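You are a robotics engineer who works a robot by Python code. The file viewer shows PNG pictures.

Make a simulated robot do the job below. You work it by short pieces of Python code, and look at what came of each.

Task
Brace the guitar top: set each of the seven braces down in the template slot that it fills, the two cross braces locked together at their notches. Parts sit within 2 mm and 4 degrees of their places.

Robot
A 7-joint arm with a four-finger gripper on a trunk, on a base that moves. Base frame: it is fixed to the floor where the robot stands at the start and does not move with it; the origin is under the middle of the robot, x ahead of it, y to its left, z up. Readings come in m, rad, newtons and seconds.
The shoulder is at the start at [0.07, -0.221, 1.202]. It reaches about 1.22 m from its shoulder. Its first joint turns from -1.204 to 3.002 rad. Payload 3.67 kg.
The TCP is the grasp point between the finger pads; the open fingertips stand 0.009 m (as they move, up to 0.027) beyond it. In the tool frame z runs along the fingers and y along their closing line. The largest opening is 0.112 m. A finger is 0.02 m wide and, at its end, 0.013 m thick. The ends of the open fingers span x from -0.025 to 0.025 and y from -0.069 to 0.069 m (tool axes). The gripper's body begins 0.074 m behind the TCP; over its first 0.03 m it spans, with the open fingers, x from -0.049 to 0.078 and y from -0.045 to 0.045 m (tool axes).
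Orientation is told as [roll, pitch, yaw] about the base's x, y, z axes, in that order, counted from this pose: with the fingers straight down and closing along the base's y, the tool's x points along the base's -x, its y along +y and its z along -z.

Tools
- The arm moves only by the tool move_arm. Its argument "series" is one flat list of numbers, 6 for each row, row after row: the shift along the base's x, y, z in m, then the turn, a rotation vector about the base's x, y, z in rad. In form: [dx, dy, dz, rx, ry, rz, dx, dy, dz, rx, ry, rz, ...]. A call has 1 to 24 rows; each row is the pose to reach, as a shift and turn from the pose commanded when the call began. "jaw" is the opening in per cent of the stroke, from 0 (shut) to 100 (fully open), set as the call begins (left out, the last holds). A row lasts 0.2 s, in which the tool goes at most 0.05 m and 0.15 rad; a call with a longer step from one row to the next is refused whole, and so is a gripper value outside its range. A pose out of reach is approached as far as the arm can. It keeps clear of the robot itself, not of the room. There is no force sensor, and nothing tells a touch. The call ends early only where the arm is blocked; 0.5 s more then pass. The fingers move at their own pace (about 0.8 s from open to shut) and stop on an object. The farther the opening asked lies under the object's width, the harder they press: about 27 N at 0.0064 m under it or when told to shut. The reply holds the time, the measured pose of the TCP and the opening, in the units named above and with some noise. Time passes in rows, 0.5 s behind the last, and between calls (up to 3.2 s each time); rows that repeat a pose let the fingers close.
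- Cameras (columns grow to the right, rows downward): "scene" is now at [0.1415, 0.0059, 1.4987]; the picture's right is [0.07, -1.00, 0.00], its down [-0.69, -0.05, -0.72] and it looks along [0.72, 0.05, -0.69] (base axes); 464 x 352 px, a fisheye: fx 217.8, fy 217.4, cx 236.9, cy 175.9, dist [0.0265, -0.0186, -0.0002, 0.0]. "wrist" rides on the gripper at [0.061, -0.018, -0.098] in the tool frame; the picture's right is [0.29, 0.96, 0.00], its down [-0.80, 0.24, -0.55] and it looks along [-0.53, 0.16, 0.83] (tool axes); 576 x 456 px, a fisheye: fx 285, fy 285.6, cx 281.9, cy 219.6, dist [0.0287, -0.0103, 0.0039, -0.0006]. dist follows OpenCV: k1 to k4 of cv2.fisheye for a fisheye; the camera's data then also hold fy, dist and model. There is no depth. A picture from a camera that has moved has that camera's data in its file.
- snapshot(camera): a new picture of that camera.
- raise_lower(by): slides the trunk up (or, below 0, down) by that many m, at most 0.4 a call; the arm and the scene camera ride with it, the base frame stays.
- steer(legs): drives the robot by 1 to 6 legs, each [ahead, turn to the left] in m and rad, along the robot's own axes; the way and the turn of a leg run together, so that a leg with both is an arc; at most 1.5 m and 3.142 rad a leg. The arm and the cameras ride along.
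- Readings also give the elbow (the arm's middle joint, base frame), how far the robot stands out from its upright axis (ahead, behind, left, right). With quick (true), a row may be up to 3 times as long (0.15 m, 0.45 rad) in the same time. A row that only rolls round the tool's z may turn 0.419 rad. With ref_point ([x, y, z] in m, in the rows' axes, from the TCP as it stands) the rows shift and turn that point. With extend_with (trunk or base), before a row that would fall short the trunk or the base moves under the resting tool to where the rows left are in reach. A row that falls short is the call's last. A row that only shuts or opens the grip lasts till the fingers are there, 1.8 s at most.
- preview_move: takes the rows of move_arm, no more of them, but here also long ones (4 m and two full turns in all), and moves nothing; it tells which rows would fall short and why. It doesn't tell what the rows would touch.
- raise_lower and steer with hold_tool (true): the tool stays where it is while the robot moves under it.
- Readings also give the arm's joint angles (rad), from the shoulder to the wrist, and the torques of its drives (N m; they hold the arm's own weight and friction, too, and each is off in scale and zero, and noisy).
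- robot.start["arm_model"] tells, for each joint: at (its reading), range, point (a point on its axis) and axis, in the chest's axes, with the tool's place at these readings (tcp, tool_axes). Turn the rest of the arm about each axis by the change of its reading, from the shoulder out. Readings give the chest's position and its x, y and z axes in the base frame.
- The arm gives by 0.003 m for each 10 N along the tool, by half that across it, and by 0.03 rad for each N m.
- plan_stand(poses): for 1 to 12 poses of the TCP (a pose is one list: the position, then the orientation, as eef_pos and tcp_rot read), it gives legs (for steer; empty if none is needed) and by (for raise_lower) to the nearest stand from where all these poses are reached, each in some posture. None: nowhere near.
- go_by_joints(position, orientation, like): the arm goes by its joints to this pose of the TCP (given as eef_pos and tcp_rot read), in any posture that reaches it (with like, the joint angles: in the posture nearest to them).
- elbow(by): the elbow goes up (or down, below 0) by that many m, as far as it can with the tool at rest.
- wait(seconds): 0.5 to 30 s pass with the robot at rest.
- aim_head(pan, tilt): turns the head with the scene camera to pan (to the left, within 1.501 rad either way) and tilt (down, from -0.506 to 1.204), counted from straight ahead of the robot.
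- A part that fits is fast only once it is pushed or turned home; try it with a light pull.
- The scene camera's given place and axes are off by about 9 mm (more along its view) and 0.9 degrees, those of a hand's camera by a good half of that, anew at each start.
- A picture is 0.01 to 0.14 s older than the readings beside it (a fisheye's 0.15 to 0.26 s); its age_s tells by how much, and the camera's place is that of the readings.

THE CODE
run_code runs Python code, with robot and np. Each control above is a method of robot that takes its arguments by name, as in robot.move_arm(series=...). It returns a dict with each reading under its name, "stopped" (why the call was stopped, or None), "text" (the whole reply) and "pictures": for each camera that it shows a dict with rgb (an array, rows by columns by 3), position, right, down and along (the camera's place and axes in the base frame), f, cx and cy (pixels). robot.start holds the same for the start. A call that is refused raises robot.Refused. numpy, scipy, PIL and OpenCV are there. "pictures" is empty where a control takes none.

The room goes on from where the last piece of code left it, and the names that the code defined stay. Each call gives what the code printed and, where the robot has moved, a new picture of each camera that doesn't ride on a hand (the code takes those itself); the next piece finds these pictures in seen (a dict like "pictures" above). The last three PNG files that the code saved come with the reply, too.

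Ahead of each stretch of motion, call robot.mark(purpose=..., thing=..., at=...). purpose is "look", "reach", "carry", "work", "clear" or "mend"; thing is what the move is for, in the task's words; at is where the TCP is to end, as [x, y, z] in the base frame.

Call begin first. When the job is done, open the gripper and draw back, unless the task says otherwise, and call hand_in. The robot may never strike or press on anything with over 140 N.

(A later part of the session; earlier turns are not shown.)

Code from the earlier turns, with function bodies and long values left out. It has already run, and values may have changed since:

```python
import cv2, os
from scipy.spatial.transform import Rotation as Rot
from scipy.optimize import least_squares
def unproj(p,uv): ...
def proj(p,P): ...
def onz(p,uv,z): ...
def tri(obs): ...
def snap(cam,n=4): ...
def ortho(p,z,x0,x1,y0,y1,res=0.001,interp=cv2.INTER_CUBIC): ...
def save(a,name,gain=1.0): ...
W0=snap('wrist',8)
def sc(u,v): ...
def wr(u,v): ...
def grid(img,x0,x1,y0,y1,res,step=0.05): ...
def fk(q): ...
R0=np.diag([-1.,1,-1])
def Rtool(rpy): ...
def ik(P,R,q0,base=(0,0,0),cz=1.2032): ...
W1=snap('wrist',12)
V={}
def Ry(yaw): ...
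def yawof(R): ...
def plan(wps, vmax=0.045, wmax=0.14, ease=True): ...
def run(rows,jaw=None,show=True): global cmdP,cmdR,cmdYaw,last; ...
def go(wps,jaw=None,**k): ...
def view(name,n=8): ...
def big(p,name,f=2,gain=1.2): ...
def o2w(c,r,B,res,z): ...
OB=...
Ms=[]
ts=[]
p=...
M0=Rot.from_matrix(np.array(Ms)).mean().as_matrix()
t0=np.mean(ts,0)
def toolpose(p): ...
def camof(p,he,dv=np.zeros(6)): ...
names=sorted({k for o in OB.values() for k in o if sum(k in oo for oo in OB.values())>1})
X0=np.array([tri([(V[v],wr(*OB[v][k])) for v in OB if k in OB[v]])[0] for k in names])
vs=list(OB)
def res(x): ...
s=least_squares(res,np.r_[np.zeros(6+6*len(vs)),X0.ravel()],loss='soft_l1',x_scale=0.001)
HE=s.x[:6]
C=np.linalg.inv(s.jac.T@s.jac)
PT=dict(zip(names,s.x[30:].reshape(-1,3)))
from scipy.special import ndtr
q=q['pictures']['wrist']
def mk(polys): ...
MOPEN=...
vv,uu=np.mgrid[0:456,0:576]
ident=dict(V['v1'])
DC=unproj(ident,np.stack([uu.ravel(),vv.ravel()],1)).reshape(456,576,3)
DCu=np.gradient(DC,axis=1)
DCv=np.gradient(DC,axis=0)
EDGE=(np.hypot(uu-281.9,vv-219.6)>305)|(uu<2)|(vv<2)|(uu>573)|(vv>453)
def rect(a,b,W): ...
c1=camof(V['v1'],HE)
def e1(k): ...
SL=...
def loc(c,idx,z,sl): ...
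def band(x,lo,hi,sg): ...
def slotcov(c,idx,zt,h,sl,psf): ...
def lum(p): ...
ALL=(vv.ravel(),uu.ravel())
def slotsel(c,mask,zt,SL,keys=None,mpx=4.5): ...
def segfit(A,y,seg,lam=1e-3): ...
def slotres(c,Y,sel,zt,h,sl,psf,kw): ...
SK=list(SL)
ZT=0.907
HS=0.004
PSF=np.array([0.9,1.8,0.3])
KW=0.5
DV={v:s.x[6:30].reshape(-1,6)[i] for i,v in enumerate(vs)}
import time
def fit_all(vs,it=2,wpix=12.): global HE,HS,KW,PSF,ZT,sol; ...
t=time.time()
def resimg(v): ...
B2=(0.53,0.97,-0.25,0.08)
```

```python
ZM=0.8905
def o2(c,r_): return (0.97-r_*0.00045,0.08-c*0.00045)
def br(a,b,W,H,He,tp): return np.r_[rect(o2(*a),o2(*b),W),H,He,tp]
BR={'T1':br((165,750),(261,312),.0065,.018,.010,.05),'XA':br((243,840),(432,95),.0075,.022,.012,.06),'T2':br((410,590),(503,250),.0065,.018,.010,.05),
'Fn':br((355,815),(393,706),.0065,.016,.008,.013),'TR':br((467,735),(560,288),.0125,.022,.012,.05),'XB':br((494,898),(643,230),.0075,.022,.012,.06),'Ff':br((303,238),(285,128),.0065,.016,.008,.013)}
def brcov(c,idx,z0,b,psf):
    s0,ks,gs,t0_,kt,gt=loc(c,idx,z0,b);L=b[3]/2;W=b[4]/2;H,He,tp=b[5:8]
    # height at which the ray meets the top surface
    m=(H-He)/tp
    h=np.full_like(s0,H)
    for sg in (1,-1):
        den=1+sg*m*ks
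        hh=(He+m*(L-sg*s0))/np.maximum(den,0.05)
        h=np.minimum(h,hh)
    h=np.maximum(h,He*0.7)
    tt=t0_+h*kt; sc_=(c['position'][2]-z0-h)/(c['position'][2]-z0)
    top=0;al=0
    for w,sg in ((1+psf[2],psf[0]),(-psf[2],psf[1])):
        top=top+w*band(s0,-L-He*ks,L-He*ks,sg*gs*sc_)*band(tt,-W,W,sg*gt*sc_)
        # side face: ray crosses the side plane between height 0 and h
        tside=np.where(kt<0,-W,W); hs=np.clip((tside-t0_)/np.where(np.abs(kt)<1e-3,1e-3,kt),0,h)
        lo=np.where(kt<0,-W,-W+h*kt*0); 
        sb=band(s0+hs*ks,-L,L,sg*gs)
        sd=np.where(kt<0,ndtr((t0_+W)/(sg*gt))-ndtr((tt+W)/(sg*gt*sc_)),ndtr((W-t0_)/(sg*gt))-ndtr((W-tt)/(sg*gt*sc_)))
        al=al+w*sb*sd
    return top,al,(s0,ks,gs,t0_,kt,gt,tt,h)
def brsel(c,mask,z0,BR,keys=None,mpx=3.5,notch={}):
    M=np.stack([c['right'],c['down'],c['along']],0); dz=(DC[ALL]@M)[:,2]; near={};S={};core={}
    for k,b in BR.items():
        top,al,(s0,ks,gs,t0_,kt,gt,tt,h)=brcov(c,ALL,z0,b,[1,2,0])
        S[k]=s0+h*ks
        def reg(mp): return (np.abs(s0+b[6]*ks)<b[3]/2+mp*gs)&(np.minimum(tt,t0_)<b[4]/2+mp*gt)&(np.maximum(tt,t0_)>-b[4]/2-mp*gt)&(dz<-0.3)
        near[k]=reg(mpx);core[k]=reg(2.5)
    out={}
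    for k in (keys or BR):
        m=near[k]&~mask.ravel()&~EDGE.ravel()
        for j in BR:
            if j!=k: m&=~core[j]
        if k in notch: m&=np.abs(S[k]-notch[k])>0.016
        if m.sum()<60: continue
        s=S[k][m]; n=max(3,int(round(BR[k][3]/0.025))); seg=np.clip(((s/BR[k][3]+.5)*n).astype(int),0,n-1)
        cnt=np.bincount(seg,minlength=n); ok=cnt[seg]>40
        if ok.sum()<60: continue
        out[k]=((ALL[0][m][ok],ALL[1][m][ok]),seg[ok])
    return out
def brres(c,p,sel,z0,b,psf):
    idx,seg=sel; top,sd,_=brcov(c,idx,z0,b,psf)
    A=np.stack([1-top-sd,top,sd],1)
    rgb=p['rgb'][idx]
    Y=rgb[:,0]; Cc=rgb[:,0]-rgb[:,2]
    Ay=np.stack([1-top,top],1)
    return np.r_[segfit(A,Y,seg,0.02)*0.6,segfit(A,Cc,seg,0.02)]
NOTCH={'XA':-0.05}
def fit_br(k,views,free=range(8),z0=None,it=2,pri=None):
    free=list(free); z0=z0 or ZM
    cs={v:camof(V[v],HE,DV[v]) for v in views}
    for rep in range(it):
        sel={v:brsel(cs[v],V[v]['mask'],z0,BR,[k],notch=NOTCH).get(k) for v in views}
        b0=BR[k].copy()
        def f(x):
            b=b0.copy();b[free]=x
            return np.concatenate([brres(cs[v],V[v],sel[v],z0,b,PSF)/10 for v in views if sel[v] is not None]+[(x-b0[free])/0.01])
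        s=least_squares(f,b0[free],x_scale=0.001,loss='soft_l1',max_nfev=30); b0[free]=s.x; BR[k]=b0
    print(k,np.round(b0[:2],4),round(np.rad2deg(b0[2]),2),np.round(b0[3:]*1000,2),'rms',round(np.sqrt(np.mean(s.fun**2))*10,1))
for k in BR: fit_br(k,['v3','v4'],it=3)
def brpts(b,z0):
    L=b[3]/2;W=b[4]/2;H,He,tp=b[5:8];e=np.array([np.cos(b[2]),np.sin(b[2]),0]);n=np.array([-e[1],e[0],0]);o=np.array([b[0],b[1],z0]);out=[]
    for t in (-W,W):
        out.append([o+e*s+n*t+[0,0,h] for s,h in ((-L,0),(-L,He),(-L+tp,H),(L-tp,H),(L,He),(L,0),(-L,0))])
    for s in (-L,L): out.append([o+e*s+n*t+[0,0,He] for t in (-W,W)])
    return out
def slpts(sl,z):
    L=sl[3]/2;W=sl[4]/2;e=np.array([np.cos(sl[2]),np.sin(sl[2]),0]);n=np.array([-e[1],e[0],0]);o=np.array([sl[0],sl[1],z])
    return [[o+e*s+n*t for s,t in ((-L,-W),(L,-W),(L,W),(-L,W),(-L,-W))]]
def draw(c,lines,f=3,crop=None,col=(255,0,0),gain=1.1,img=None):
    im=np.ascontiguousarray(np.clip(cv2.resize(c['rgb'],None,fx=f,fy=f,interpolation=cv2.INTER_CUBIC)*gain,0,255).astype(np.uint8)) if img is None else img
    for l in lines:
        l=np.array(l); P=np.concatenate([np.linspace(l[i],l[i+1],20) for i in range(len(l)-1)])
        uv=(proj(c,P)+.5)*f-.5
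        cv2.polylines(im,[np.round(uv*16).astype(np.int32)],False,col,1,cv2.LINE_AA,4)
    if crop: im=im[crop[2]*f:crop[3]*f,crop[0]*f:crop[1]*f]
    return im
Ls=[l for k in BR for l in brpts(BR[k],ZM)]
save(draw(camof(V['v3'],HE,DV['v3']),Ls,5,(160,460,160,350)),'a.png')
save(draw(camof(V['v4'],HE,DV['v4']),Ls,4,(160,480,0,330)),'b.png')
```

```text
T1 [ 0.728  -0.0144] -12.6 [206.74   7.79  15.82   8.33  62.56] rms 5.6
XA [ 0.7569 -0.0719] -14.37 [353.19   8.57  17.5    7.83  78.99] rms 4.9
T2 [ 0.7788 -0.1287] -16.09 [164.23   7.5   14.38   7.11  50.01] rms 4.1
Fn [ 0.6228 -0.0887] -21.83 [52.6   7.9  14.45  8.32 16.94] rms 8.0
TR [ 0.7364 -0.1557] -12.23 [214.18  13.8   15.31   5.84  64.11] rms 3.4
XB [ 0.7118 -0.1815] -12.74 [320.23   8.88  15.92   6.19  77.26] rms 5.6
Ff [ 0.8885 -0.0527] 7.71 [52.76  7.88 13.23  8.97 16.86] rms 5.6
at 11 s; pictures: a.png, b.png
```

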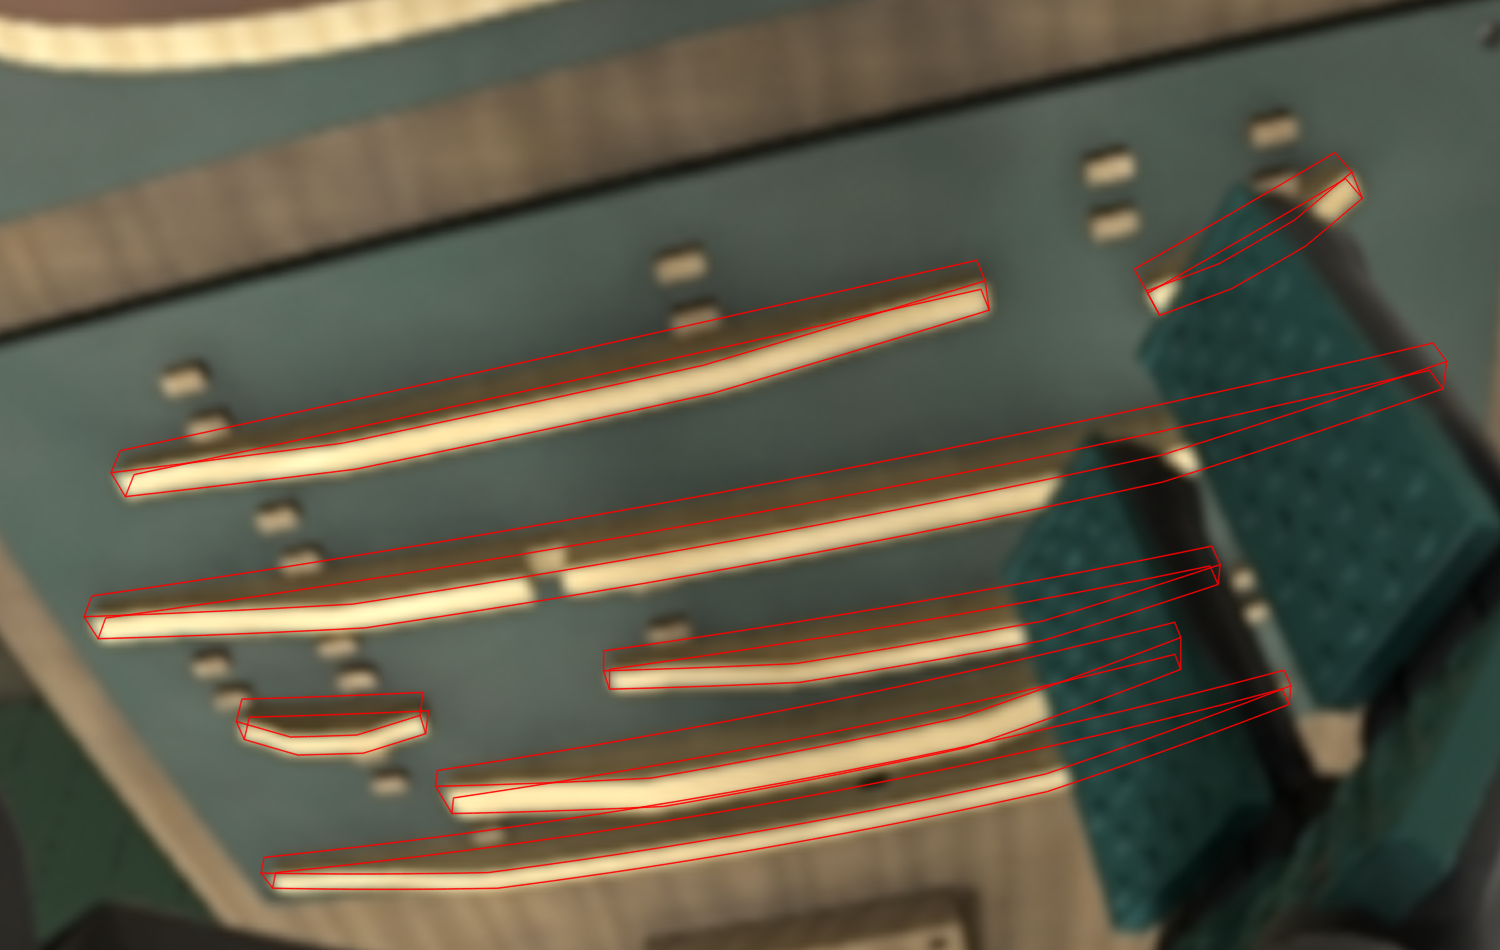

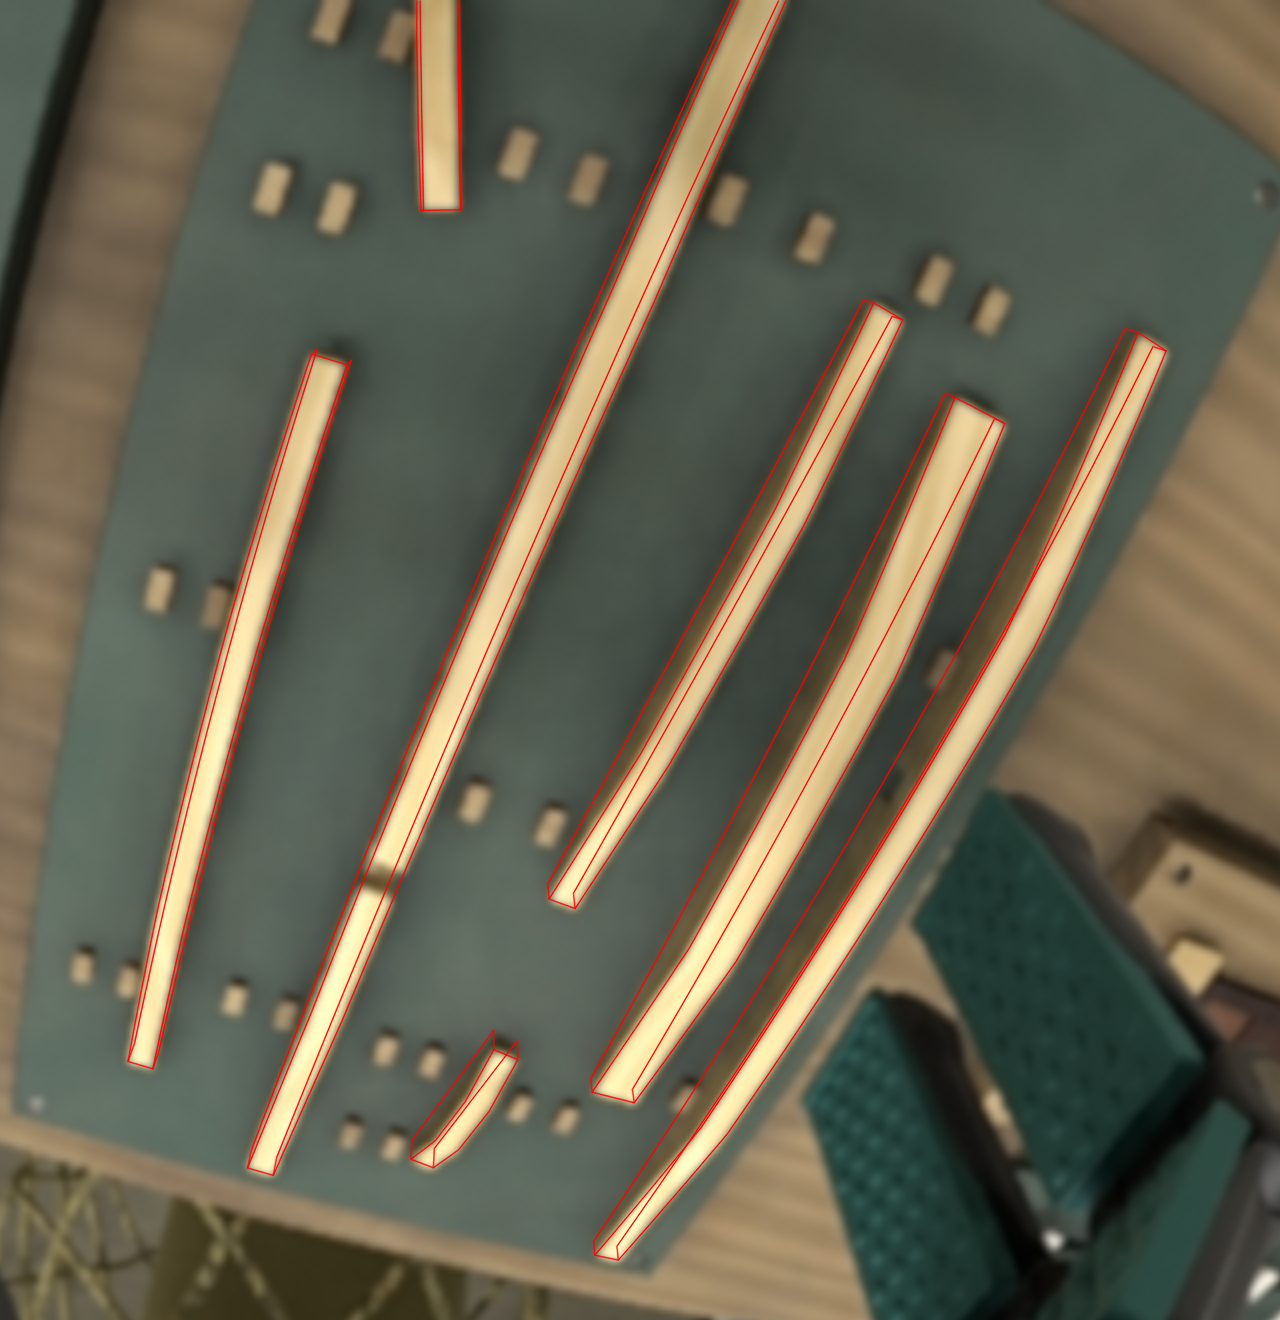

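```python
for v in vs:
    P,R=toolpose(V[v]); print(v,np.round(P,4),np.round(Rot.from_matrix(R@R0).as_euler('xyz'),4),V[v]['r']['eef_pos'],V[v]['r']['tcp_rot'])
def GN(PR,blocks,free,iters=6,hub=2.0,verb=False):
    off={};n=0
    for k in free: off[k]=n;n+=len(PR[k])
    lam=1e-6
    def cost(PR):
        c=0
        for f,ks,rob in blocks:
            e=np.abs(f(PR)); c+=np.where((e<hub)|(not rob),e*e,2*hub*e-hub*hub).sum()
        return c
    c0=cost(PR)
    for it in range(iters):
        H=np.zeros((n,n));g=np.zeros(n)
        for f,ks,rob in blocks:
            ks=[k for k in ks if k in off]
            if not ks: continue
            e=f(PR);J=[];ii=[]
            for k in ks:
                for j in range(len(PR[k])):
                    old=PR[k];t=old.copy();t[j]+=2e-6;PR[k]=t;J.append((f(PR)-e)/2e-6);PR[k]=old;ii.append(off[k]+j)
            J=np.array(J);w=np.minimum(1,hub/np.maximum(np.abs(e),1e-9)) if rob else np.ones(len(e))
            H[np.ix_(ii,ii)]+=(J*w)@J.T;g[ii]+=(J*w)@e
        for tr in range(6):
            dx=-np.linalg.solve(H+lam*np.diag(np.diag(H))+np.eye(n)*1e-2,g)
            P2=dict(PR)
            for k in free: P2[k]=PR[k]+dx[off[k]:off[k]+len(PR[k])]
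            c1=cost(P2)
            if c1<c0: PR.update(P2);lam=max(lam/10,1e-9);break
            lam*=30
        if verb: print(it,round(c0,1),round(c1,1))
        if c0-c1<0.02: c0=min(c0,c1);break
        c0=c1
    C=np.linalg.inv(H+np.eye(n)*1e-2);sd={k:np.sqrt(np.diag(C))[off[k]:off[k]+len(PR[k])] for k in free}
    return c0,sd
PR={'he':HE.copy(),'tz':np.array([ZT,HS]),'psf':np.r_[PSF,KW]/100,'zm':np.array([ZM]),'clr':np.array([0.0015,0.001])}
for k in SL: PR['s'+k]=SL[k].copy()
for k in BR: PR['b'+k]=BR[k].copy()
for v in DV: PR[v]=DV[v].copy()
for k in names:
    if k[0] in 'psm': PR['x'+k]=PT[k].copy()
def cam(v,P=None):
    P=P or PR; return camof(V[v],P['he'],P[v])
def sync():
    global HE,ZT,HS,PSF,KW,ZM
    HE=PR['he'];ZT,HS=PR['tz'];PSF=PR['psf'][:3]*100;KW=PR['psf'][3]*100;ZM=PR['zm'][0]
    for k in SL: SL[k]=PR['s'+k]
    for k in BR: BR[k]=PR['b'+k]
    for v in V:
        if v in PR: DV[v]=PR[v]
def prior(k,mu,sg): 
    mu=np.array(mu,float).copy();sg=np.array(sg,float)
    return (lambda P:(P[k]-mu)/sg,[k],False)
def slotblocks(v,keys=None,w=20):
    sel=slotsel(cam(v),V[v]['mask'],ZT,SL,keys)
    return [((lambda P,k=k:slotres(cam(v,P),V[v]['Y'],sel[k],P['tz'][0],P['tz'][1],P['s'+k],P['psf'][:3]*100,P['psf'][3]*100)/w),['he',v,'tz','psf','s'+k],True) for k in sel]
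def brblocks(v,keys=None,present=None,w=20):
    sel=brsel(cam(v),V[v]['mask'],ZM,{k:BR[k] for k in (present or BR)},keys,notch=NOTCH)
    return [((lambda P,k=k:brres(cam(v,P),V[v],sel[k],P['zm'][0],P['b'+k],P['psf'][:3]*100)/w),['he',v,'zm','b'+k],True) for k in sel]
def ptblocks(v,sg=0.6):
    return [((lambda P,k=k:(proj(cam(v,P),P['x'+k])-wr(*OB[v][k]))/sg),['he',v,'x'+k],True) for k in OB.get(v,{}) if 'x'+k in PR]
PAIR={'XA':'XA','XB':'XB','T1':'T1','T2':'T2','TR':'TR'}
def report(sd=None):
    print('HE',np.round(HE*1000,2),'ZT,HS',np.round(PR['tz'],5),'ZM',round(ZM,5),'psf',np.round(PR['psf']*100,2),'clr',np.round(PR['clr']*1000,2))
    if sd: print('sd he',np.round(sd['he']*1000,2))
    for k in SL: print(' slot',k,np.round(SL[k][:2],4),round(np.rad2deg(SL[k][2]),2),np.round(SL[k][3:]*1000,2))
    for k in BR: print(' brace',k,np.round(BR[k][:2],4),round(np.rad2deg(BR[k][2]),2),np.round(BR[k][3:]*1000,2))
    for v in DV: print(' ',v,np.round(DV[v]*1000,2))
NOTCH={'XA':-0.05,'XB':0.035}
def joint(useclr=False,sp=0.0005,sr=0.002):
    bl=[prior('he',np.zeros(6),[.004]*3+[.007]*3),prior('psf',PR['psf'],[.002,.005,.002,.002])]
    for v in vs: bl+=slotblocks(v)+ptblocks(v)+[prior(v,np.zeros(6),[sp]*3+[sr]*3)]
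    for v in ('v3','v4'): bl+=brblocks(v)
    for k in BR: bl.append(prior('b'+k,BR[k],[.01]*8))
    bl.append((lambda P:np.array([(P['bXA'][3]-P['sXA'][3]+0.002)/0.0005]),['bXA','sXA'],False))
    pg=[k for k in PR if k.startswith('xp')]
    bl.append((lambda P:(np.array([P[k][2] for k in pg])-np.mean([P[k][2] for k in pg]))/0.0003,pg,False))
    if useclr:
        for k in PAIR: bl.append(((lambda P,k=k:(P['s'+k][3:4]-P['b'+k][3:4]-P['clr'][0])/0.0002),['s'+k,'b'+k,'clr'],False))
    c,sd=GN(PR,bl,[k for k in PR if k!='clr' or useclr],iters=6); sync(); print('cost',c); return sd
t=time.time(); joint(); sd=joint(); report(sd); print(time.time()-t)
```

```text
v1 [0.7489 0.4103 1.079 ] [-0.006  0.003 -0.17 ] [0.7491, 0.4107, 1.0794] [-0.005, 0.004, -0.171]
v2 [0.8396 0.3006 1.0498] [-4.0000e-04  2.5000e-03 -1.3104e+00] [0.8399, 0.2998, 1.0497] [0.001, 0.003, -1.31]
v3 [0.7999 0.0899 1.049 ] [-1.2000e-03  2.8000e-03 -2.3593e+00] [0.8001, 0.0904, 1.0487] [0.0, 0.004, -2.359]
v4 [ 0.7993 -0.0698  1.0406] [-2.5000e-03  3.7000e-03  2.9708e+00] [0.7998, -0.0696, 1.0406] [-0.006, 0.001, 2.971]
cost 7472.288876196147
cost 7273.206673000757
HE [ 1.33  2.65  0.03 -0.85  4.73 -9.55] ZT,HS [0.90906 0.00442] ZM 0.8948 psf [ 1.02  3.08 -0.15  0.18] clr [1.5 1. ]
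sd he [0.66 0.71 4.   1.25 1.16 2.66]
 slot XA [0.814  0.3216] -57.64 [340.69   8.64]
 slot XB [0.8662 0.3   ] 32.47 [312.82   8.76]
 slot T1 [0.8907 0.4161] 11.9 [203.58   7.84]
 slot T2 [0.8461 0.472 ] 11.11 [161.17   7.9 ]
 slot F1 [0.7345 0.3669] 27.46 [49.88  7.82]
 slot F2 [0.9696 0.3135] -53.01 [52.76  7.7 ]
 slot TR [0.8047 0.1274] -12.56 [206.41  13.53]
 brace T1 [ 0.7288 -0.0135] -12.67 [204.99   7.71  12.81   5.49  62.54]
 brace XA [ 0.7526 -0.0692] -14.48 [339.02   8.52  14.94   5.38  77.87]
 brace T2 [ 0.7796 -0.1263] -16.17 [161.89   7.43  12.91   5.51  49.93]
 brace Fn [ 0.6249 -0.0867] -22.11 [52.08  7.87 12.12  5.7  16.43]
 brace TR [ 0.7383 -0.1525] -12.3 [210.38  13.57  14.42   5.1   63.19]
 brace XB [ 0.7141 -0.1778] -12.81 [314.33   8.72  14.75   5.24  75.38]
 brace Ff [ 0.8879 -0.0517] 7.73 [52.35  7.84 10.99  6.73 19.05]
  v1 [-0.22  0.18  0.62  1.37  2.07 -1.69]
  v2 [ 0.29 -0.79 -0.24  0.22 -1.18  2.69]
  v3 [ 0.25  0.88  0.37 -1.13 -1.51  2.68]
  v4 [-0.22  0.03 -0.59  4.18  1.5  -2.75]
31.244998455047607
at 11 s; pictures: none, as the robot has not moved
```

```python
import copy
PRb=copy.deepcopy(PR)
def dc_of(**kw):
    q=dict(ident); q.update(kw); return unproj(q,np.stack([uu.ravel(),vv.ravel()],1)).reshape(456,576,3)
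dDC=[(dc_of(f=285*1.001,fy=285.6*1.001)-DC)/0.001,(dc_of(fy=285.6*1.001)-DC)/0.001,(dc_of(cx=282.0)-DC)/0.001,(dc_of(cy=219.7)-DC)/0.001,(dc_of(dist=ident['dist']+[0.001,0,0,0])-DC)/0.001]
dDC=np.stack(dDC,-1)
PR['in']=np.zeros(5)
def cam(v,P=None):
    P=P or PR; c=camof(V[v],P['he'],P[v]); i=P['in']; c['in']=i
    c['f']=285*(1+i[0]);c['fy']=285.6*(1+i[0]+i[1]);c['cx']=281.9+100*i[2];c['cy']=219.6+100*i[3];c['dist']=ident['dist']+[i[4],0,0,0]
    return c
def loc(c,idx,z,sl):
    M=np.stack([c['right'],c['down'],c['along']],0)
    D=DC[idx]
    if 'in' in c and np.any(c['in']): D=D+dDC[idx]@c['in']
    D=D@M; Du=DCu[idx]@M; Dv=DCv[idx]@M
    e=np.array([np.cos(sl[2]),np.sin(sl[2]),0]);n=np.array([-e[1],e[0],0])
    h=z-c['position'][2]; o=c['position']-[sl[0],sl[1],0]
    out=[]
    for ax in (e,n):
        k=(D@ax)/D[:,2]
        gu=h*((Du@ax)-k*Du[:,2])/D[:,2]; gv=h*((Dv@ax)-k*Dv[:,2])/D[:,2]
        out+=[o@ax+h*k,k,np.hypot(gu,gv)]
    return out
def joint(useclr=False,sp=0.0005,sr=0.002,intr=False):
    bl=[]
    for v in vs: bl+=slotblocks(v)+ptblocks(v)
    for v in ('v3','v4'): bl+=brblocks(v)
    bl=[(f,ks+['in'],r) for f,ks,r in bl]
    for v in vs: bl+=[prior(v,np.zeros(6),[sp]*3+[sr]*3)]
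    bl+=[prior('he',np.zeros(6),[.004]*3+[.007]*3),prior('psf',PR['psf'],[.002,.005,.002,.002]),prior('in',np.zeros(5),[.01,.003,.02,.02,.01])]
    for k in BR: bl.append(prior('b'+k,BR[k],[.01]*8))
    bl.append((lambda P:np.array([(P['bXA'][3]-P['sXA'][3]+0.001)/0.0005]),['bXA','sXA'],False))
    pg=[k for k in PR if k.startswith('xp')]
    bl.append((lambda P:(np.array([P[k][2] for k in pg])-np.mean([P[k][2] for k in pg]))/0.0003,pg,False))
    if useclr:
        for k in PAIR: bl.append(((lambda P,k=k:(P['s'+k][3:4]-P['b'+k][3:4]-P['clr'][0])/0.0002),['s'+k,'b'+k,'clr'],False))
    c,sd=GN(PR,bl,[k for k in PR if (k!='clr' or useclr) and (k!='in' or intr)],iters=6); sync(); print('cost',c); return sd
joint(); sd=joint(intr=True); report(sd); print(PR['in'],sd['in'])
# edge profile of a brace in v4
c=cam('v4'); b=BR['XA']; e=np.array([np.cos(b[2]),np.sin(b[2]),0]);n=np.array([-e[1],e[0],0])
ts=np.arange(-0.009,0.0091,0.0005); ss=np.arange(0.0,0.08,0.001)
P=np.array([b[0],b[1],ZM+b[5]])+ss[:,None,None]*e+ts[None,:,None]*n
uv=proj(c,P).astype(np.float32); print(np.round(cv2.remap(V['v4']['rgb'],uv[...,0],uv[...,1],cv2.INTER_CUBIC).mean(0)[:,0]))
```

```text
cost 7240.6011528709305
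cost 7199.207887816581
HE [-0.04  3.18  0.02  0.31  6.4  -9.34] ZT,HS [0.90954 0.00439] ZM 0.89535 psf [ 1.02  3.17 -0.15  0.17] clr [1.5 1. ]
sd he [1.07 0.75 4.   1.96 2.43 2.76]
 slot XA [0.8139 0.3213] -57.66 [340.18   8.62]
 slot XB [0.8658 0.2995] 32.46 [312.02   8.73]
 slot T1 [0.8903 0.4155] 11.82 [202.92   7.85]
 slot T2 [0.8458 0.4713] 11.03 [160.63   7.87]
 slot F1 [0.7345 0.3666] 27.42 [49.78  7.81]
 slot F2 [0.9691 0.3131] -53.05 [52.64  7.67]
 slot TR [0.8045 0.1273] -12.57 [206.11  13.5 ]
 brace T1 [ 0.7287 -0.0133] -12.68 [204.71   7.69  12.86   5.5   62.5 ]
 brace XA [ 0.7527 -0.069 ] -14.48 [339.37   8.5   14.97   5.25  78.  ]
 brace T2 [ 0.7793 -0.1259] -16.17 [161.68   7.41  12.94   5.51  49.81]
 brace Fn [ 0.6249 -0.0864] -22.14 [51.98  7.85 12.14  5.72 16.41]
 brace TR [ 0.7381 -0.1521] -12.3 [210.05  13.52  14.47   5.1   63.11]
 brace XB [ 0.7139 -0.1772] -12.8 [313.72   8.68  14.81   5.23  75.33]
 brace Ff [ 0.8874 -0.0514] 7.79 [52.11  7.82 10.69  6.66 18.18]
  v1 [-0.16  0.25  0.52  0.37  2.81 -2.07]
  v2 [ 0.19 -0.85 -0.27  0.21 -1.66  2.94]
  v3 [ 0.3   0.91  0.44 -1.62 -2.07  2.65]
  v4 [-0.23 -0.01 -0.53  4.44  1.74 -2.61]
[-0.0020957  -0.00252033  0.00237196  0.00363149  0.00295867] [0.00328997 0.00108916 0.00542797 0.00542791 0.00186212]
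[ 61.  60.  59.  58.  57.  56.  57.  64.  82. 110. 141. 170. 191. 203.
 208. 210. 211. 212. 213. 213. 214. 215. 215. 210. 200. 181. 154. 125.
  98.  80.  69.  63.  60.  59.  59.  59.  60.]
at 11 s; pictures: none, as the robot has not moved
```

```python
PR['in']=np.zeros(5); sd=joint(); 
def toolcam(he=None,rgb=None):
    he=HE if he is None else he
    q=dict(ident); M=Rot.from_rotvec(he[3:]).as_matrix()@M0; q['position']=t0+he[:3]; q['right'],q['down'],q['along']=M.T
    if rgb is not None: q['rgb']=rgb
    return q
avg=np.mean([V[v]['rgb'] for v in vs]+[W0['rgb'],W1['rgb']],0)
def zoom(a,u0,u1,v0,v1,f,gain=1.0,step=10):
    im=np.ascontiguousarray(np.clip(cv2.resize(a[v0:v1,u0:u1].astype(np.float32),None,fx=f,fy=f,interpolation=cv2.INTER_CUBIC)*gain,0,255).astype(np.uint8))
    for u in range(-(-u0//step)*step,u1,step):
        x=int((u-u0+.5)*f); cv2.line(im,(x,0),(x,8),(255,255,0),1); cv2.putText(im,str(u),(x-12,20),0,0.4,(255,255,0),1)
    for v in range(-(-v0//step)*step,v1,step):
        y=int((v-v0+.5)*f); cv2.line(im,(0,y),(8,y),(255,255,0),1); cv2.putText(im,str(v),(10,y+4),0,0.4,(255,255,0),1)
    return im
save(np.hstack([zoom(avg,70,170,110,290,6,1.8),zoom(avg,350,480,180,360,6,1.8)]),'a.png')
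print(t0,HE)
```

```text
cost 7404.451745856503
[ 0.06082469 -0.01862709 -0.10007145] [ 1.38297169e-03  2.58653480e-03 -1.12314726e-05 -8.29949794e-04
  4.69059824e-03 -9.93495146e-03]
at 11 s; pictures: a.png
```

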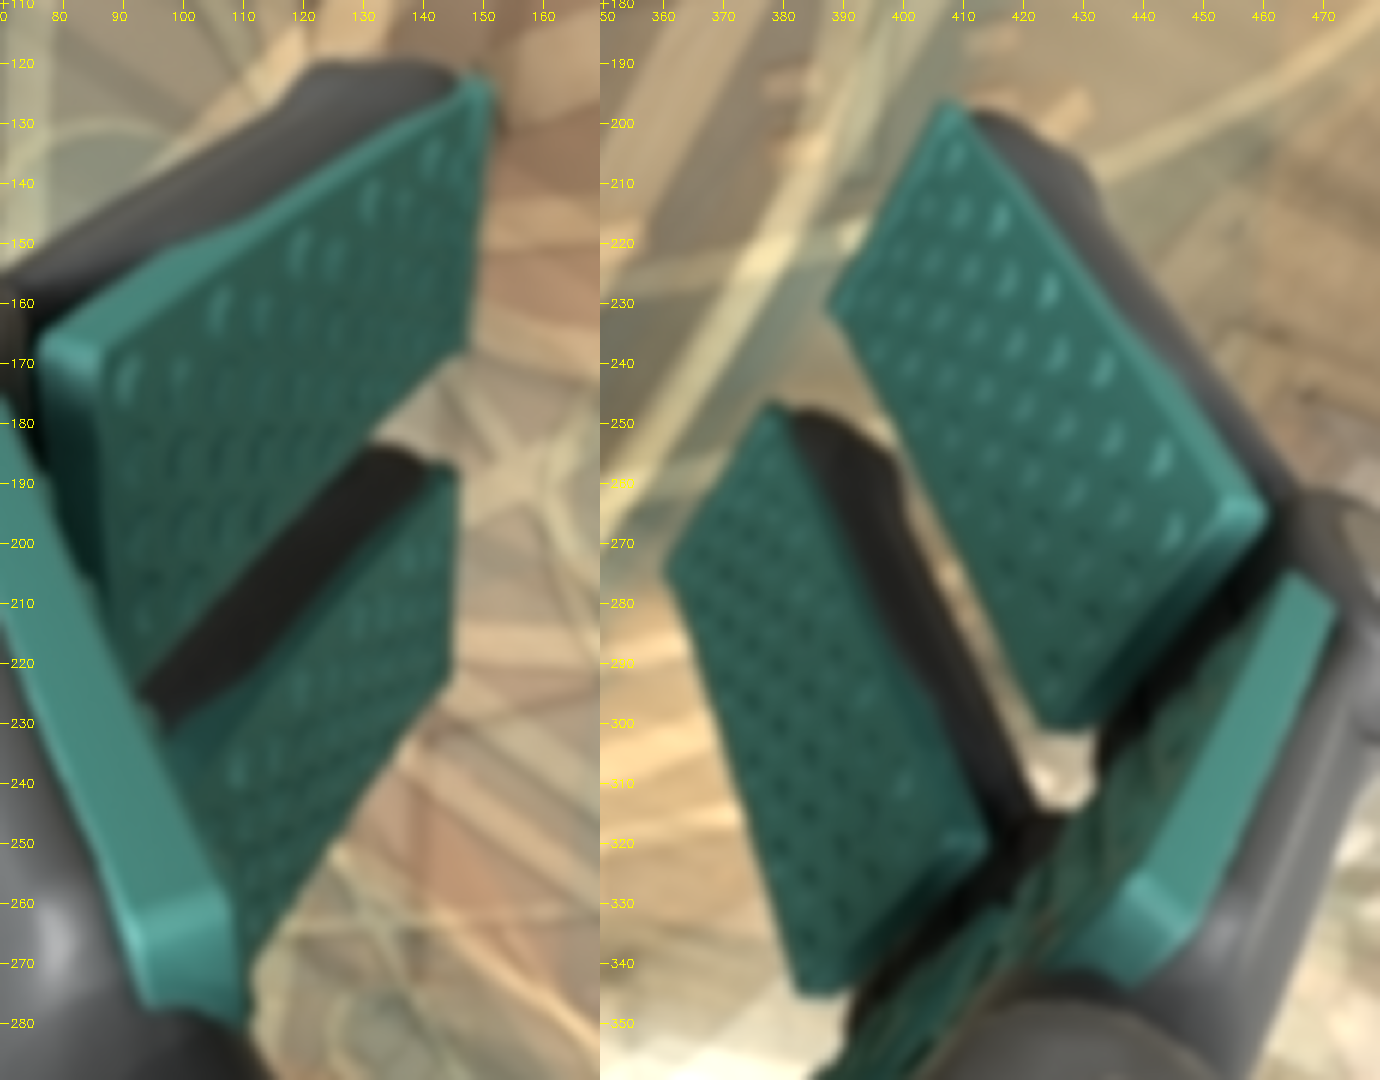

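```python
def onplane(c,uv,ax,val):
    D=unproj(c,uv); t=(val-c['position'][ax])/D[:,ax]; return c['position']+D*t[:,None]
tc=toolcam()
Lp=[(151.8,122.5),(147.8,168.3),(146.2,187.5),(144.8,222.5),(86,168.5)]; Rp=[(406.7,195.8),(386.8,230.2),(377.3,246.3),(359.8,274.3),(454,264.5),(421.5,301),(382,345.5)]
print(np.round(onplane(tc,Lp,1,-0.0561)*1000,1)); print(np.round(onplane(tc,Rp,1,0.0561)*1000,1))
def f(x):
    c=toolcam(np.r_[x[:3],x[3:6]]); a,b=x[6:8]
    P=[[xx,-0.0561,0.009] for xx in (a,b,-b,-a)]+[[xx,0.0561,0.009] for xx in (a,b,-b,-a)]
    return np.r_[(proj(c,P)-np.array(Lp[:4]+Rp[:4])).ravel()/0.5,(x[3:6]-HE[3:])/[0.0015,0.0015,0.003]]
s=least_squares(f,np.r_[HE,0.025,0.005],x_scale=0.001); print(np.round(s.x*1000,2),np.round(s.fun,1))
```

```text
[[ 25.8 -56.1   1.3]
 [  5.7 -56.1   2. ]
 [ -3.4 -56.1   1.7]
 [-22.2 -56.1   1.7]
 [ 26.3 -56.1 -42.9]]
[[ 23.5  56.1   7.9]
 [  3.4  56.1   8. ]
 [ -6.9  56.1   7.8]
 [-27.   56.1   7.7]
 [ 23.6  56.1 -39. ]
 [  4.   56.1 -37.9]
 [-25.4  56.1 -38.3]]
[ 2.04  4.2   3.45 -1.22  4.61 -7.54 24.86  4.9 ] [ 0.3  1.  -0.5 -1.7  0.1 -0.6  0.2  0.8  0.1 -0.2 -0.2  0.9  0.2 -0.3
 -0.2  0.2 -0.3 -0.1  0.8]
at 11 s; pictures: none, as the robot has not moved
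```

```python
PR['fg']=np.array([0.0249,0.0049,0.0])
def fblock(P):
    c=toolcam(P['he']); a,b,dy=P['fg']
    Q=[[xx,-0.0561+dy,0.009] for xx in (a,b,-b,-a)]+[[xx,0.0561+dy,0.009] for xx in (a,b,-b,-a)]
    return np.r_[(proj(c,Q)-np.array(Lp[:4]+Rp[:4])).ravel()/0.5,dy/0.0003]
EXTRA=[(fblock,['he','fg'],False)]
SLV={v:None for v in vs}; BRV={'v3':(None,None),'v4':(None,None)}
def joint(sp=0.0005,sr=0.002,iters=6):
    bl=list(EXTRA)
    for v in SLV: bl+=slotblocks(v,SLV[v])
    for v in OB: bl+=ptblocks(v)
    for v in BRV: bl+=brblocks(v,*BRV[v])
    for v in set(SLV)|set(BRV): bl+=[prior(v,np.zeros(6),[sp]*3+[sr]*3)]
    bl+=[prior('he',np.zeros(6),[.004]*3+[.007]*3),prior('psf',PR['psf'],[.002,.005,.002,.002])]
    for k in BR: bl.append(prior('b'+k,BR[k],[.01]*8))
    bl.append((lambda P:np.array([(P['bXA'][3]-P['sXA'][3]+0.001)/0.0005]),['bXA','sXA'],False))
    pg=[k for k in PR if k.startswith('xp')]
    bl.append((lambda P:(np.array([P[k][2] for k in pg])-np.mean([P[k][2] for k in pg]))/0.0003,pg,False))
    c,sd=GN(PR,bl,[k for k in PR if k not in('clr','in') and any(k in b[1] for b in bl)],iters=iters); sync(); print('cost',c); return sd
joint(); sd=joint(); report(sd); print(PR['fg'],{k:np.round(PR[k],4) for k in ('xp1','xp11','xmNL','xmFL','xsFR')})
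b=BR['XA']; yaw=b[2]-np.pi
tgt=[b[0],b[1],ZM+0.065]
robot.mark(purpose='reach',thing='cross brace with the notch up',at=[float(x) for x in tgt])
r=go([(*tgt,yaw)],jaw=21,vmax=0.03)
p=view('g1'); big(p,'a.png')
```

```text
cost 7230.878463441391
cost 7233.581286870341
HE [ 2.04  3.96  3.48 -1.38  4.44 -7.87] ZT,HS [0.90406 0.00446] ZM 0.88977 psf [ 1.02  3.18 -0.15  0.18] clr [1.5 1. ]
sd he [0.18 0.35 0.19 1.16 1.15 1.24]
 slot XA [0.8149 0.3224] -57.71 [342.78   8.69]
 slot XB [0.8674 0.3006] 32.39 [314.78   8.81]
 slot T1 [0.8922 0.4174] 11.83 [204.96   7.89]
 slot T2 [0.8474 0.4737] 11.05 [162.26   7.96]
 slot F1 [0.735  0.3681] 27.39 [50.19  7.87]
 slot F2 [0.9715 0.314 ] -53.08 [53.12  7.75]
 slot TR [0.8053 0.127 ] -12.65 [207.74  13.62]
 brace T1 [ 0.7287 -0.0146] -12.75 [206.36   7.76  12.87   5.51  62.96]
 brace XA [ 0.7528 -0.0708] -14.55 [342.     8.58  15.02   5.38  78.37]
 brace T2 [ 0.7796 -0.1283] -16.25 [162.94   7.49  12.98   5.52  50.04]
 brace Fn [ 0.624  -0.0882] -22.19 [52.44  7.92 12.2   5.74 16.55]
 brace TR [ 0.738  -0.1546] -12.37 [211.82  13.67  14.5    5.13  63.62]
 brace XB [ 0.7136 -0.1801] -12.88 [316.5    8.78  14.83   5.27  75.94]
 brace Ff [ 0.8887 -0.0533] 7.56 [52.64  7.9  10.65  6.66 15.58]
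  v1 [ 0.31  0.23  0.71  1.05  1.89 -1.12]
  v2 [ 0.01 -0.81 -0.29  0.57 -1.05  3.15]
  v3 [-0.29  1.07  0.34 -0.73 -0.83  2.63]
  v4 [ 0.07 -0.19 -0.6   4.25  1.46 -2.46]
[ 0.02485746  0.00490266 -0.00018365] {'xp1': array([ 0.8641, -0.0222,  0.8926]), 'xp11': array([ 0.7219, -0.0996,  0.8925]), 'xmNL': array([0.5961, 0.0477, 0.8863]), 'xmFL': array([ 0.9599, -0.0364,  0.8856]), 'xsFR': array([0.9814, 0.0133, 0.8956])}
cmd [ 0.7528 -0.0708  0.9548] -3.3955 meas [0.7527, -0.0718, 0.9546] [-0.001, 0.003, 2.89] d(mm) [-0.1 -1.  -0.2] open 0.0239
  q [2.171, 0.712, 0.784, 2.136, 1.785, 1.045, 1.581] tau [44.07, -9.1, 11.74, -2.24, 0.07, -0.3, -0.57] chest [0.1211, 0.0081, 1.2009]
at 12 s; pictures: scene, a.png
```

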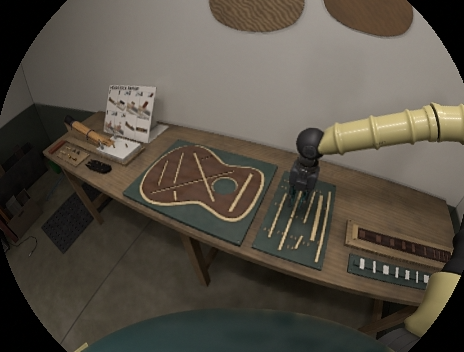

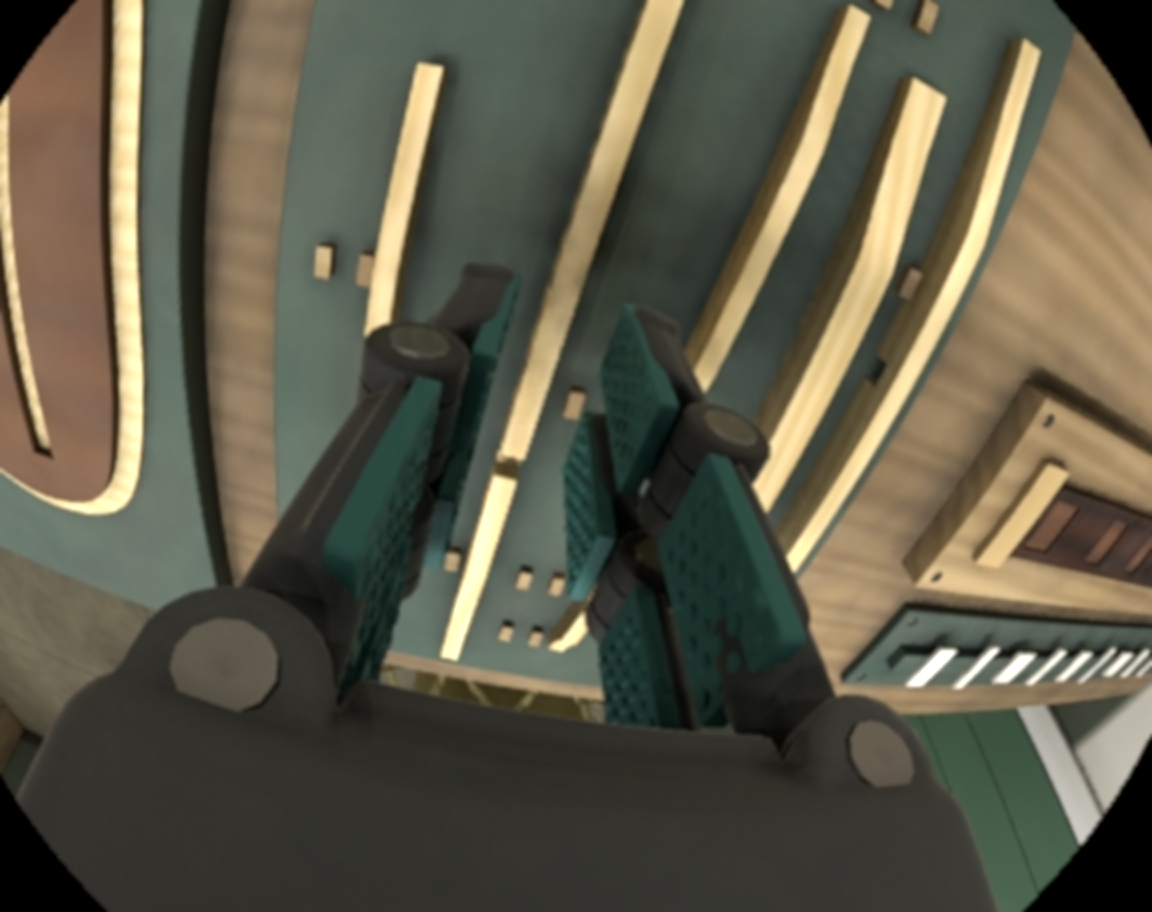

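```python
BODY=[(0,800),(120,660),(160,600),(230,585),(340,690),(360,680),(780,735),(830,690),(900,700),(935,760),(1010,912),(0,912)]
M21=mk([BODY,[(465,262),(520,268),(515,310),(445,565),(415,600),(350,715),(230,590),(360,390),(362,335),(440,318)],[(628,300),(675,315),(700,400),(750,410),(772,450),(770,510),(835,690),(780,740),(605,730),(590,620),(565,590),(562,470),(590,410),(600,365)]])
def addview(n,mask):
    V[n]['Y']=lum(V[n]);V[n]['mask']=mask;PR[n]=np.zeros(6);DV[n]=PR[n]
addview('g1',M21); BRV['g1']=(None,None); SLV['g1']=['TR']
joint(iters=3); sd=joint(); report(sd)
save(zoom(V['g1']['rgb'],215,365,120,310,7,1.8),'a.png')
Ls=[l for k in BR for l in brpts(BR[k],ZM)]
save(draw(cam('g1'),Ls,3,(120,560,0,350)),'b.png')
```

```text
cost 14320.428468220503
cost 11147.231366899081
HE [ 1.99  3.82  3.38 -1.55  5.06 -6.69] ZT,HS [0.90419 0.00479] ZM 0.89042 psf [ 0.99  2.71 -0.17  0.25] clr [1.5 1. ]
sd he [0.17 0.34 0.19 1.06 1.02 1.17]
 slot XA [0.8147 0.3225] -57.78 [343.14   8.74]
 slot XB [0.8674 0.3005] 32.31 [315.01   8.88]
 slot T1 [0.8923 0.4174] 11.76 [205.21   7.95]
 slot T2 [0.8475 0.4738] 10.99 [162.48   8.02]
 slot F1 [0.7349 0.3682] 27.32 [50.24  7.93]
 slot F2 [0.9714 0.3138] -53.17 [53.22  7.84]
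 slot TR [0.8046 0.1271] -12.71 [208.48  13.65]
 brace T1 [ 0.7286 -0.0143] -12.86 [205.57   7.38  12.54   5.29  61.23]
 brace XA [ 0.7533 -0.0706] -14.67 [342.51   8.34  14.76   5.18  77.91]
 brace T2 [ 0.7792 -0.1276] -16.38 [162.29   7.28  12.89   5.53  49.11]
 brace Fn [ 0.6243 -0.0875] -22.3 [52.33  7.74 12.01  5.76 17.37]
 brace TR [ 0.7377 -0.1538] -12.51 [210.98  13.48  14.49   4.95  62.74]
 brace XB [ 0.7132 -0.1791] -13.03 [315.12   8.6   14.61   5.06  75.08]
 brace Ff [ 0.8881 -0.0531] 7.53 [52.69  7.85 10.08  6.52 15.28]
  v1 [ 0.28  0.33  0.89  1.79  1.4  -1.07]
  v2 [ 0.07 -0.92 -0.28  0.69 -1.12  3.11]
  v3 [-0.78  0.99  0.26 -1.25 -1.92  3.12]
  v4 [-0.74 -0.01 -1.09  4.41  1.32 -3.2 ]
  g1 [ 1.51  1.49  1.34  0.28 -0.07 -1.08]
at 12 s; pictures: a.png, b.png
```

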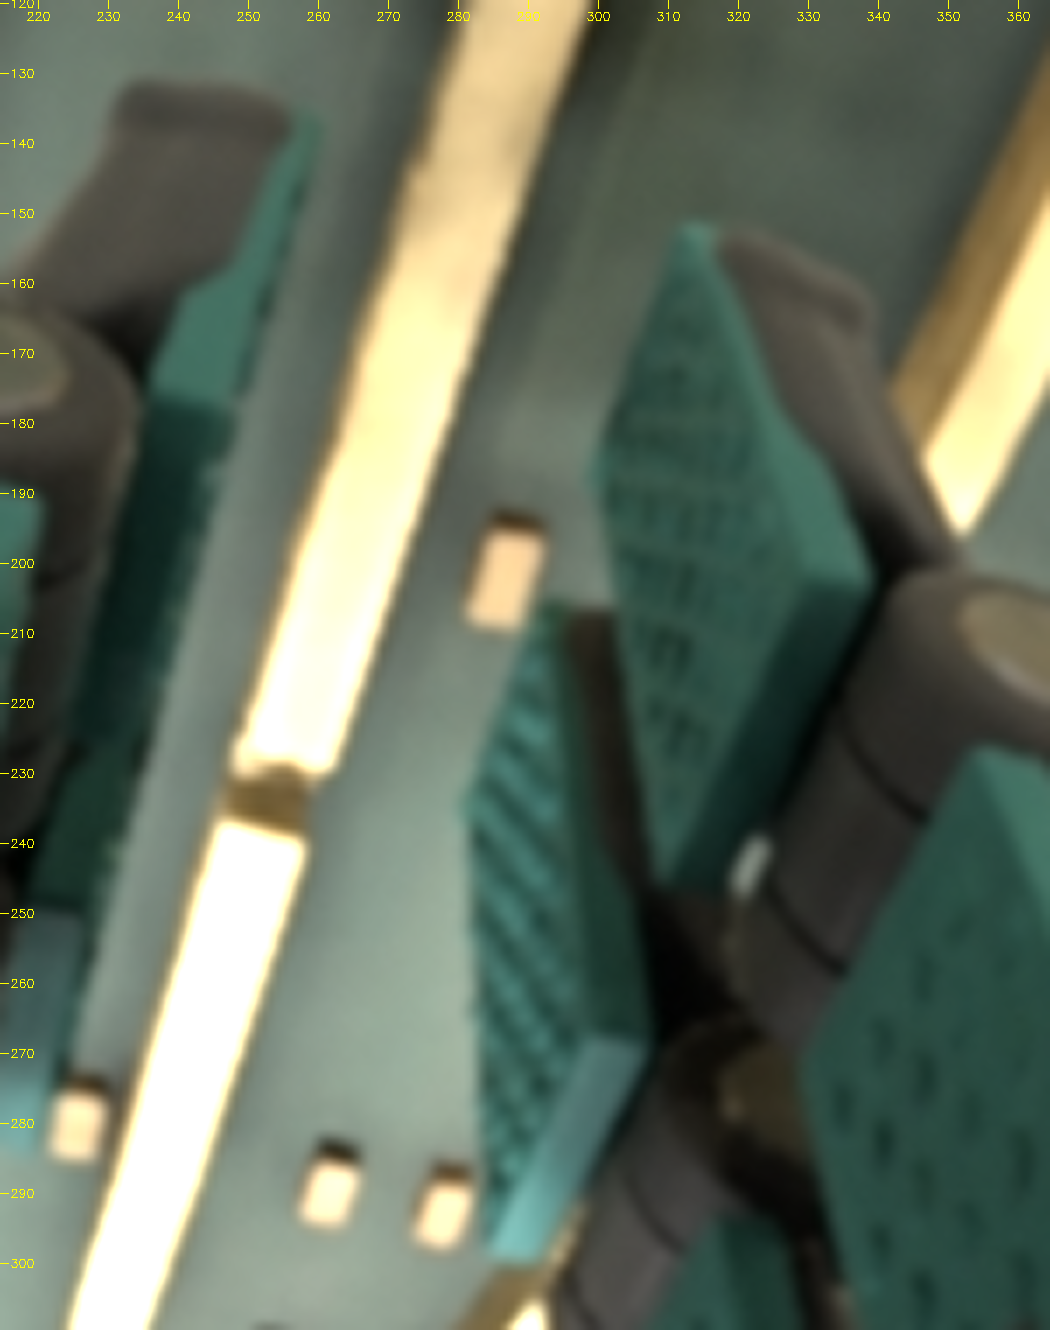

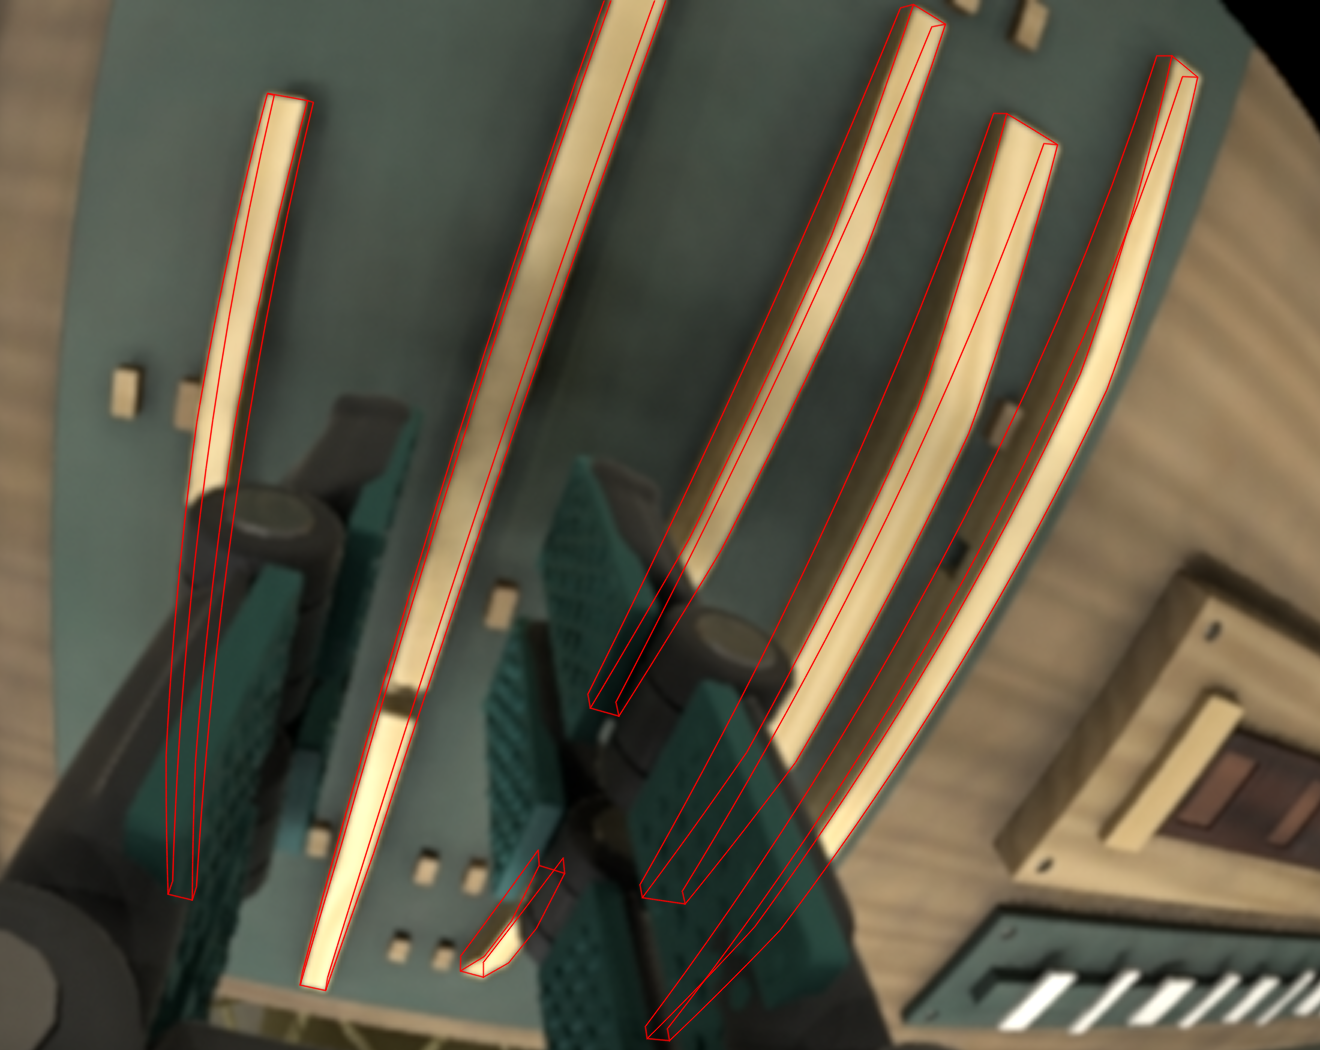

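```python
p=view('g1b'); print(p['position'],V['g1']['position'],p['right'],V['g1']['right'],p['age_s'],V['g1']['age_s'])
addview('g1b',M21)
def locate(v,slots=None,braces=None,present=None,sp=0.002,sr=0.003,show=True,noslots=False):
    for rep in range(2):
        bl=[prior(v,np.zeros(6),[sp]*3+[sr]*3)]
        if not noslots: bl+=slotblocks(v,slots)
        if braces: bl+=brblocks(v,braces,present)
        c,sd=GN(PR,bl,[v],iters=10); sync()
    if show: print(v,'dv',np.round(PR[v]*1000,2),'sd',np.round(sd[v]*1000,2),'cost',round(c))
locate('g1b',['TR'],list(BR)); locate('g1',['TR'],list(BR))
tc=toolcam()
print(np.round(onplane(tc,[(312.5,151.2),(299,186),(291.8,205.5),(280.8,234.5)],1,0.01195)*1000,1))
print(np.round(onplane(tc,[(260.3,136.5)],0,0.0249)*1000,1), np.round(onplane(tc,[(312.5,151.2)],0,0.0249)*1000,1),np.round(onplane(tc,[(280.8,234.5)],0,-0.0249)*1000,1),np.round(onplane(tc,[(299,186)],0,0.0049)*1000,1))
```

```text
[ 0.8149 -0.0686  1.0557] [ 0.8149 -0.0686  1.0557] [ 0.0402 -0.9992  0.0025] [ 0.0402 -0.9992  0.0025] 0.163 0.163
g1b dv [ 1.51  1.47  1.33  0.34  0.02 -1.1 ] sd [0.04 0.02 0.01 0.12 0.32 0.16] cost 3801
g1 dv [ 1.51  1.47  1.33  0.34  0.04 -1.12] sd [0.04 0.02 0.01 0.12 0.31 0.15] cost 3978
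[[ 24.8  12.   26.9]
 [  5.6  12.   27.7]
 [ -5.8  12.   27.4]
 [-24.8  12.   27.5]]
[[ 24.9 -12.7  25.7]] [[24.9 11.9 26.5]] [[-24.9  12.   27.6]] [[ 4.9 12.3 29.2]]
at 12 s; pictures: none, as the robot has not moved
```

```python
print(last['time_s'])
last=robot.wait(seconds=0.5); print(last['time_s'],last['eef_pos'],last['tcp_rot'],last['opening'],last['joint angles'])
p=view('g1c'); print(p['position'],p['right'],p['age_s'])
addview('g1c',M21); locate('g1c',['TR'],list(BR))
for v in ('g1','g1c'): c=cam(v); print(np.round(c['P'],4),np.round(Rot.from_matrix(c['R']@R0).as_euler('xyz'),4))
```

```text
12.1
12.6 [0.7527, -0.0714, 0.9545] [-0.001, 0.003, 2.89] 0.0239 [2.171, 0.71, 0.784, 2.135, 1.785, 1.044, 1.581]
[ 0.8149 -0.0683  1.0556] [ 0.0406 -0.9992  0.0018] 0.175
g1c dv [-0.02  0.91 -0.8   0.45  0.33 -3.21] sd [0.04 0.02 0.01 0.13 0.32 0.16] cost 3834
[ 0.7533 -0.0702  0.9567] [3.0000e-04 4.8000e-03 2.8892e+00]
[ 0.7517 -0.0704  0.9545] [-2.0000e-04  3.6000e-03  2.8874e+00]
at 13 s; pictures: scene
```

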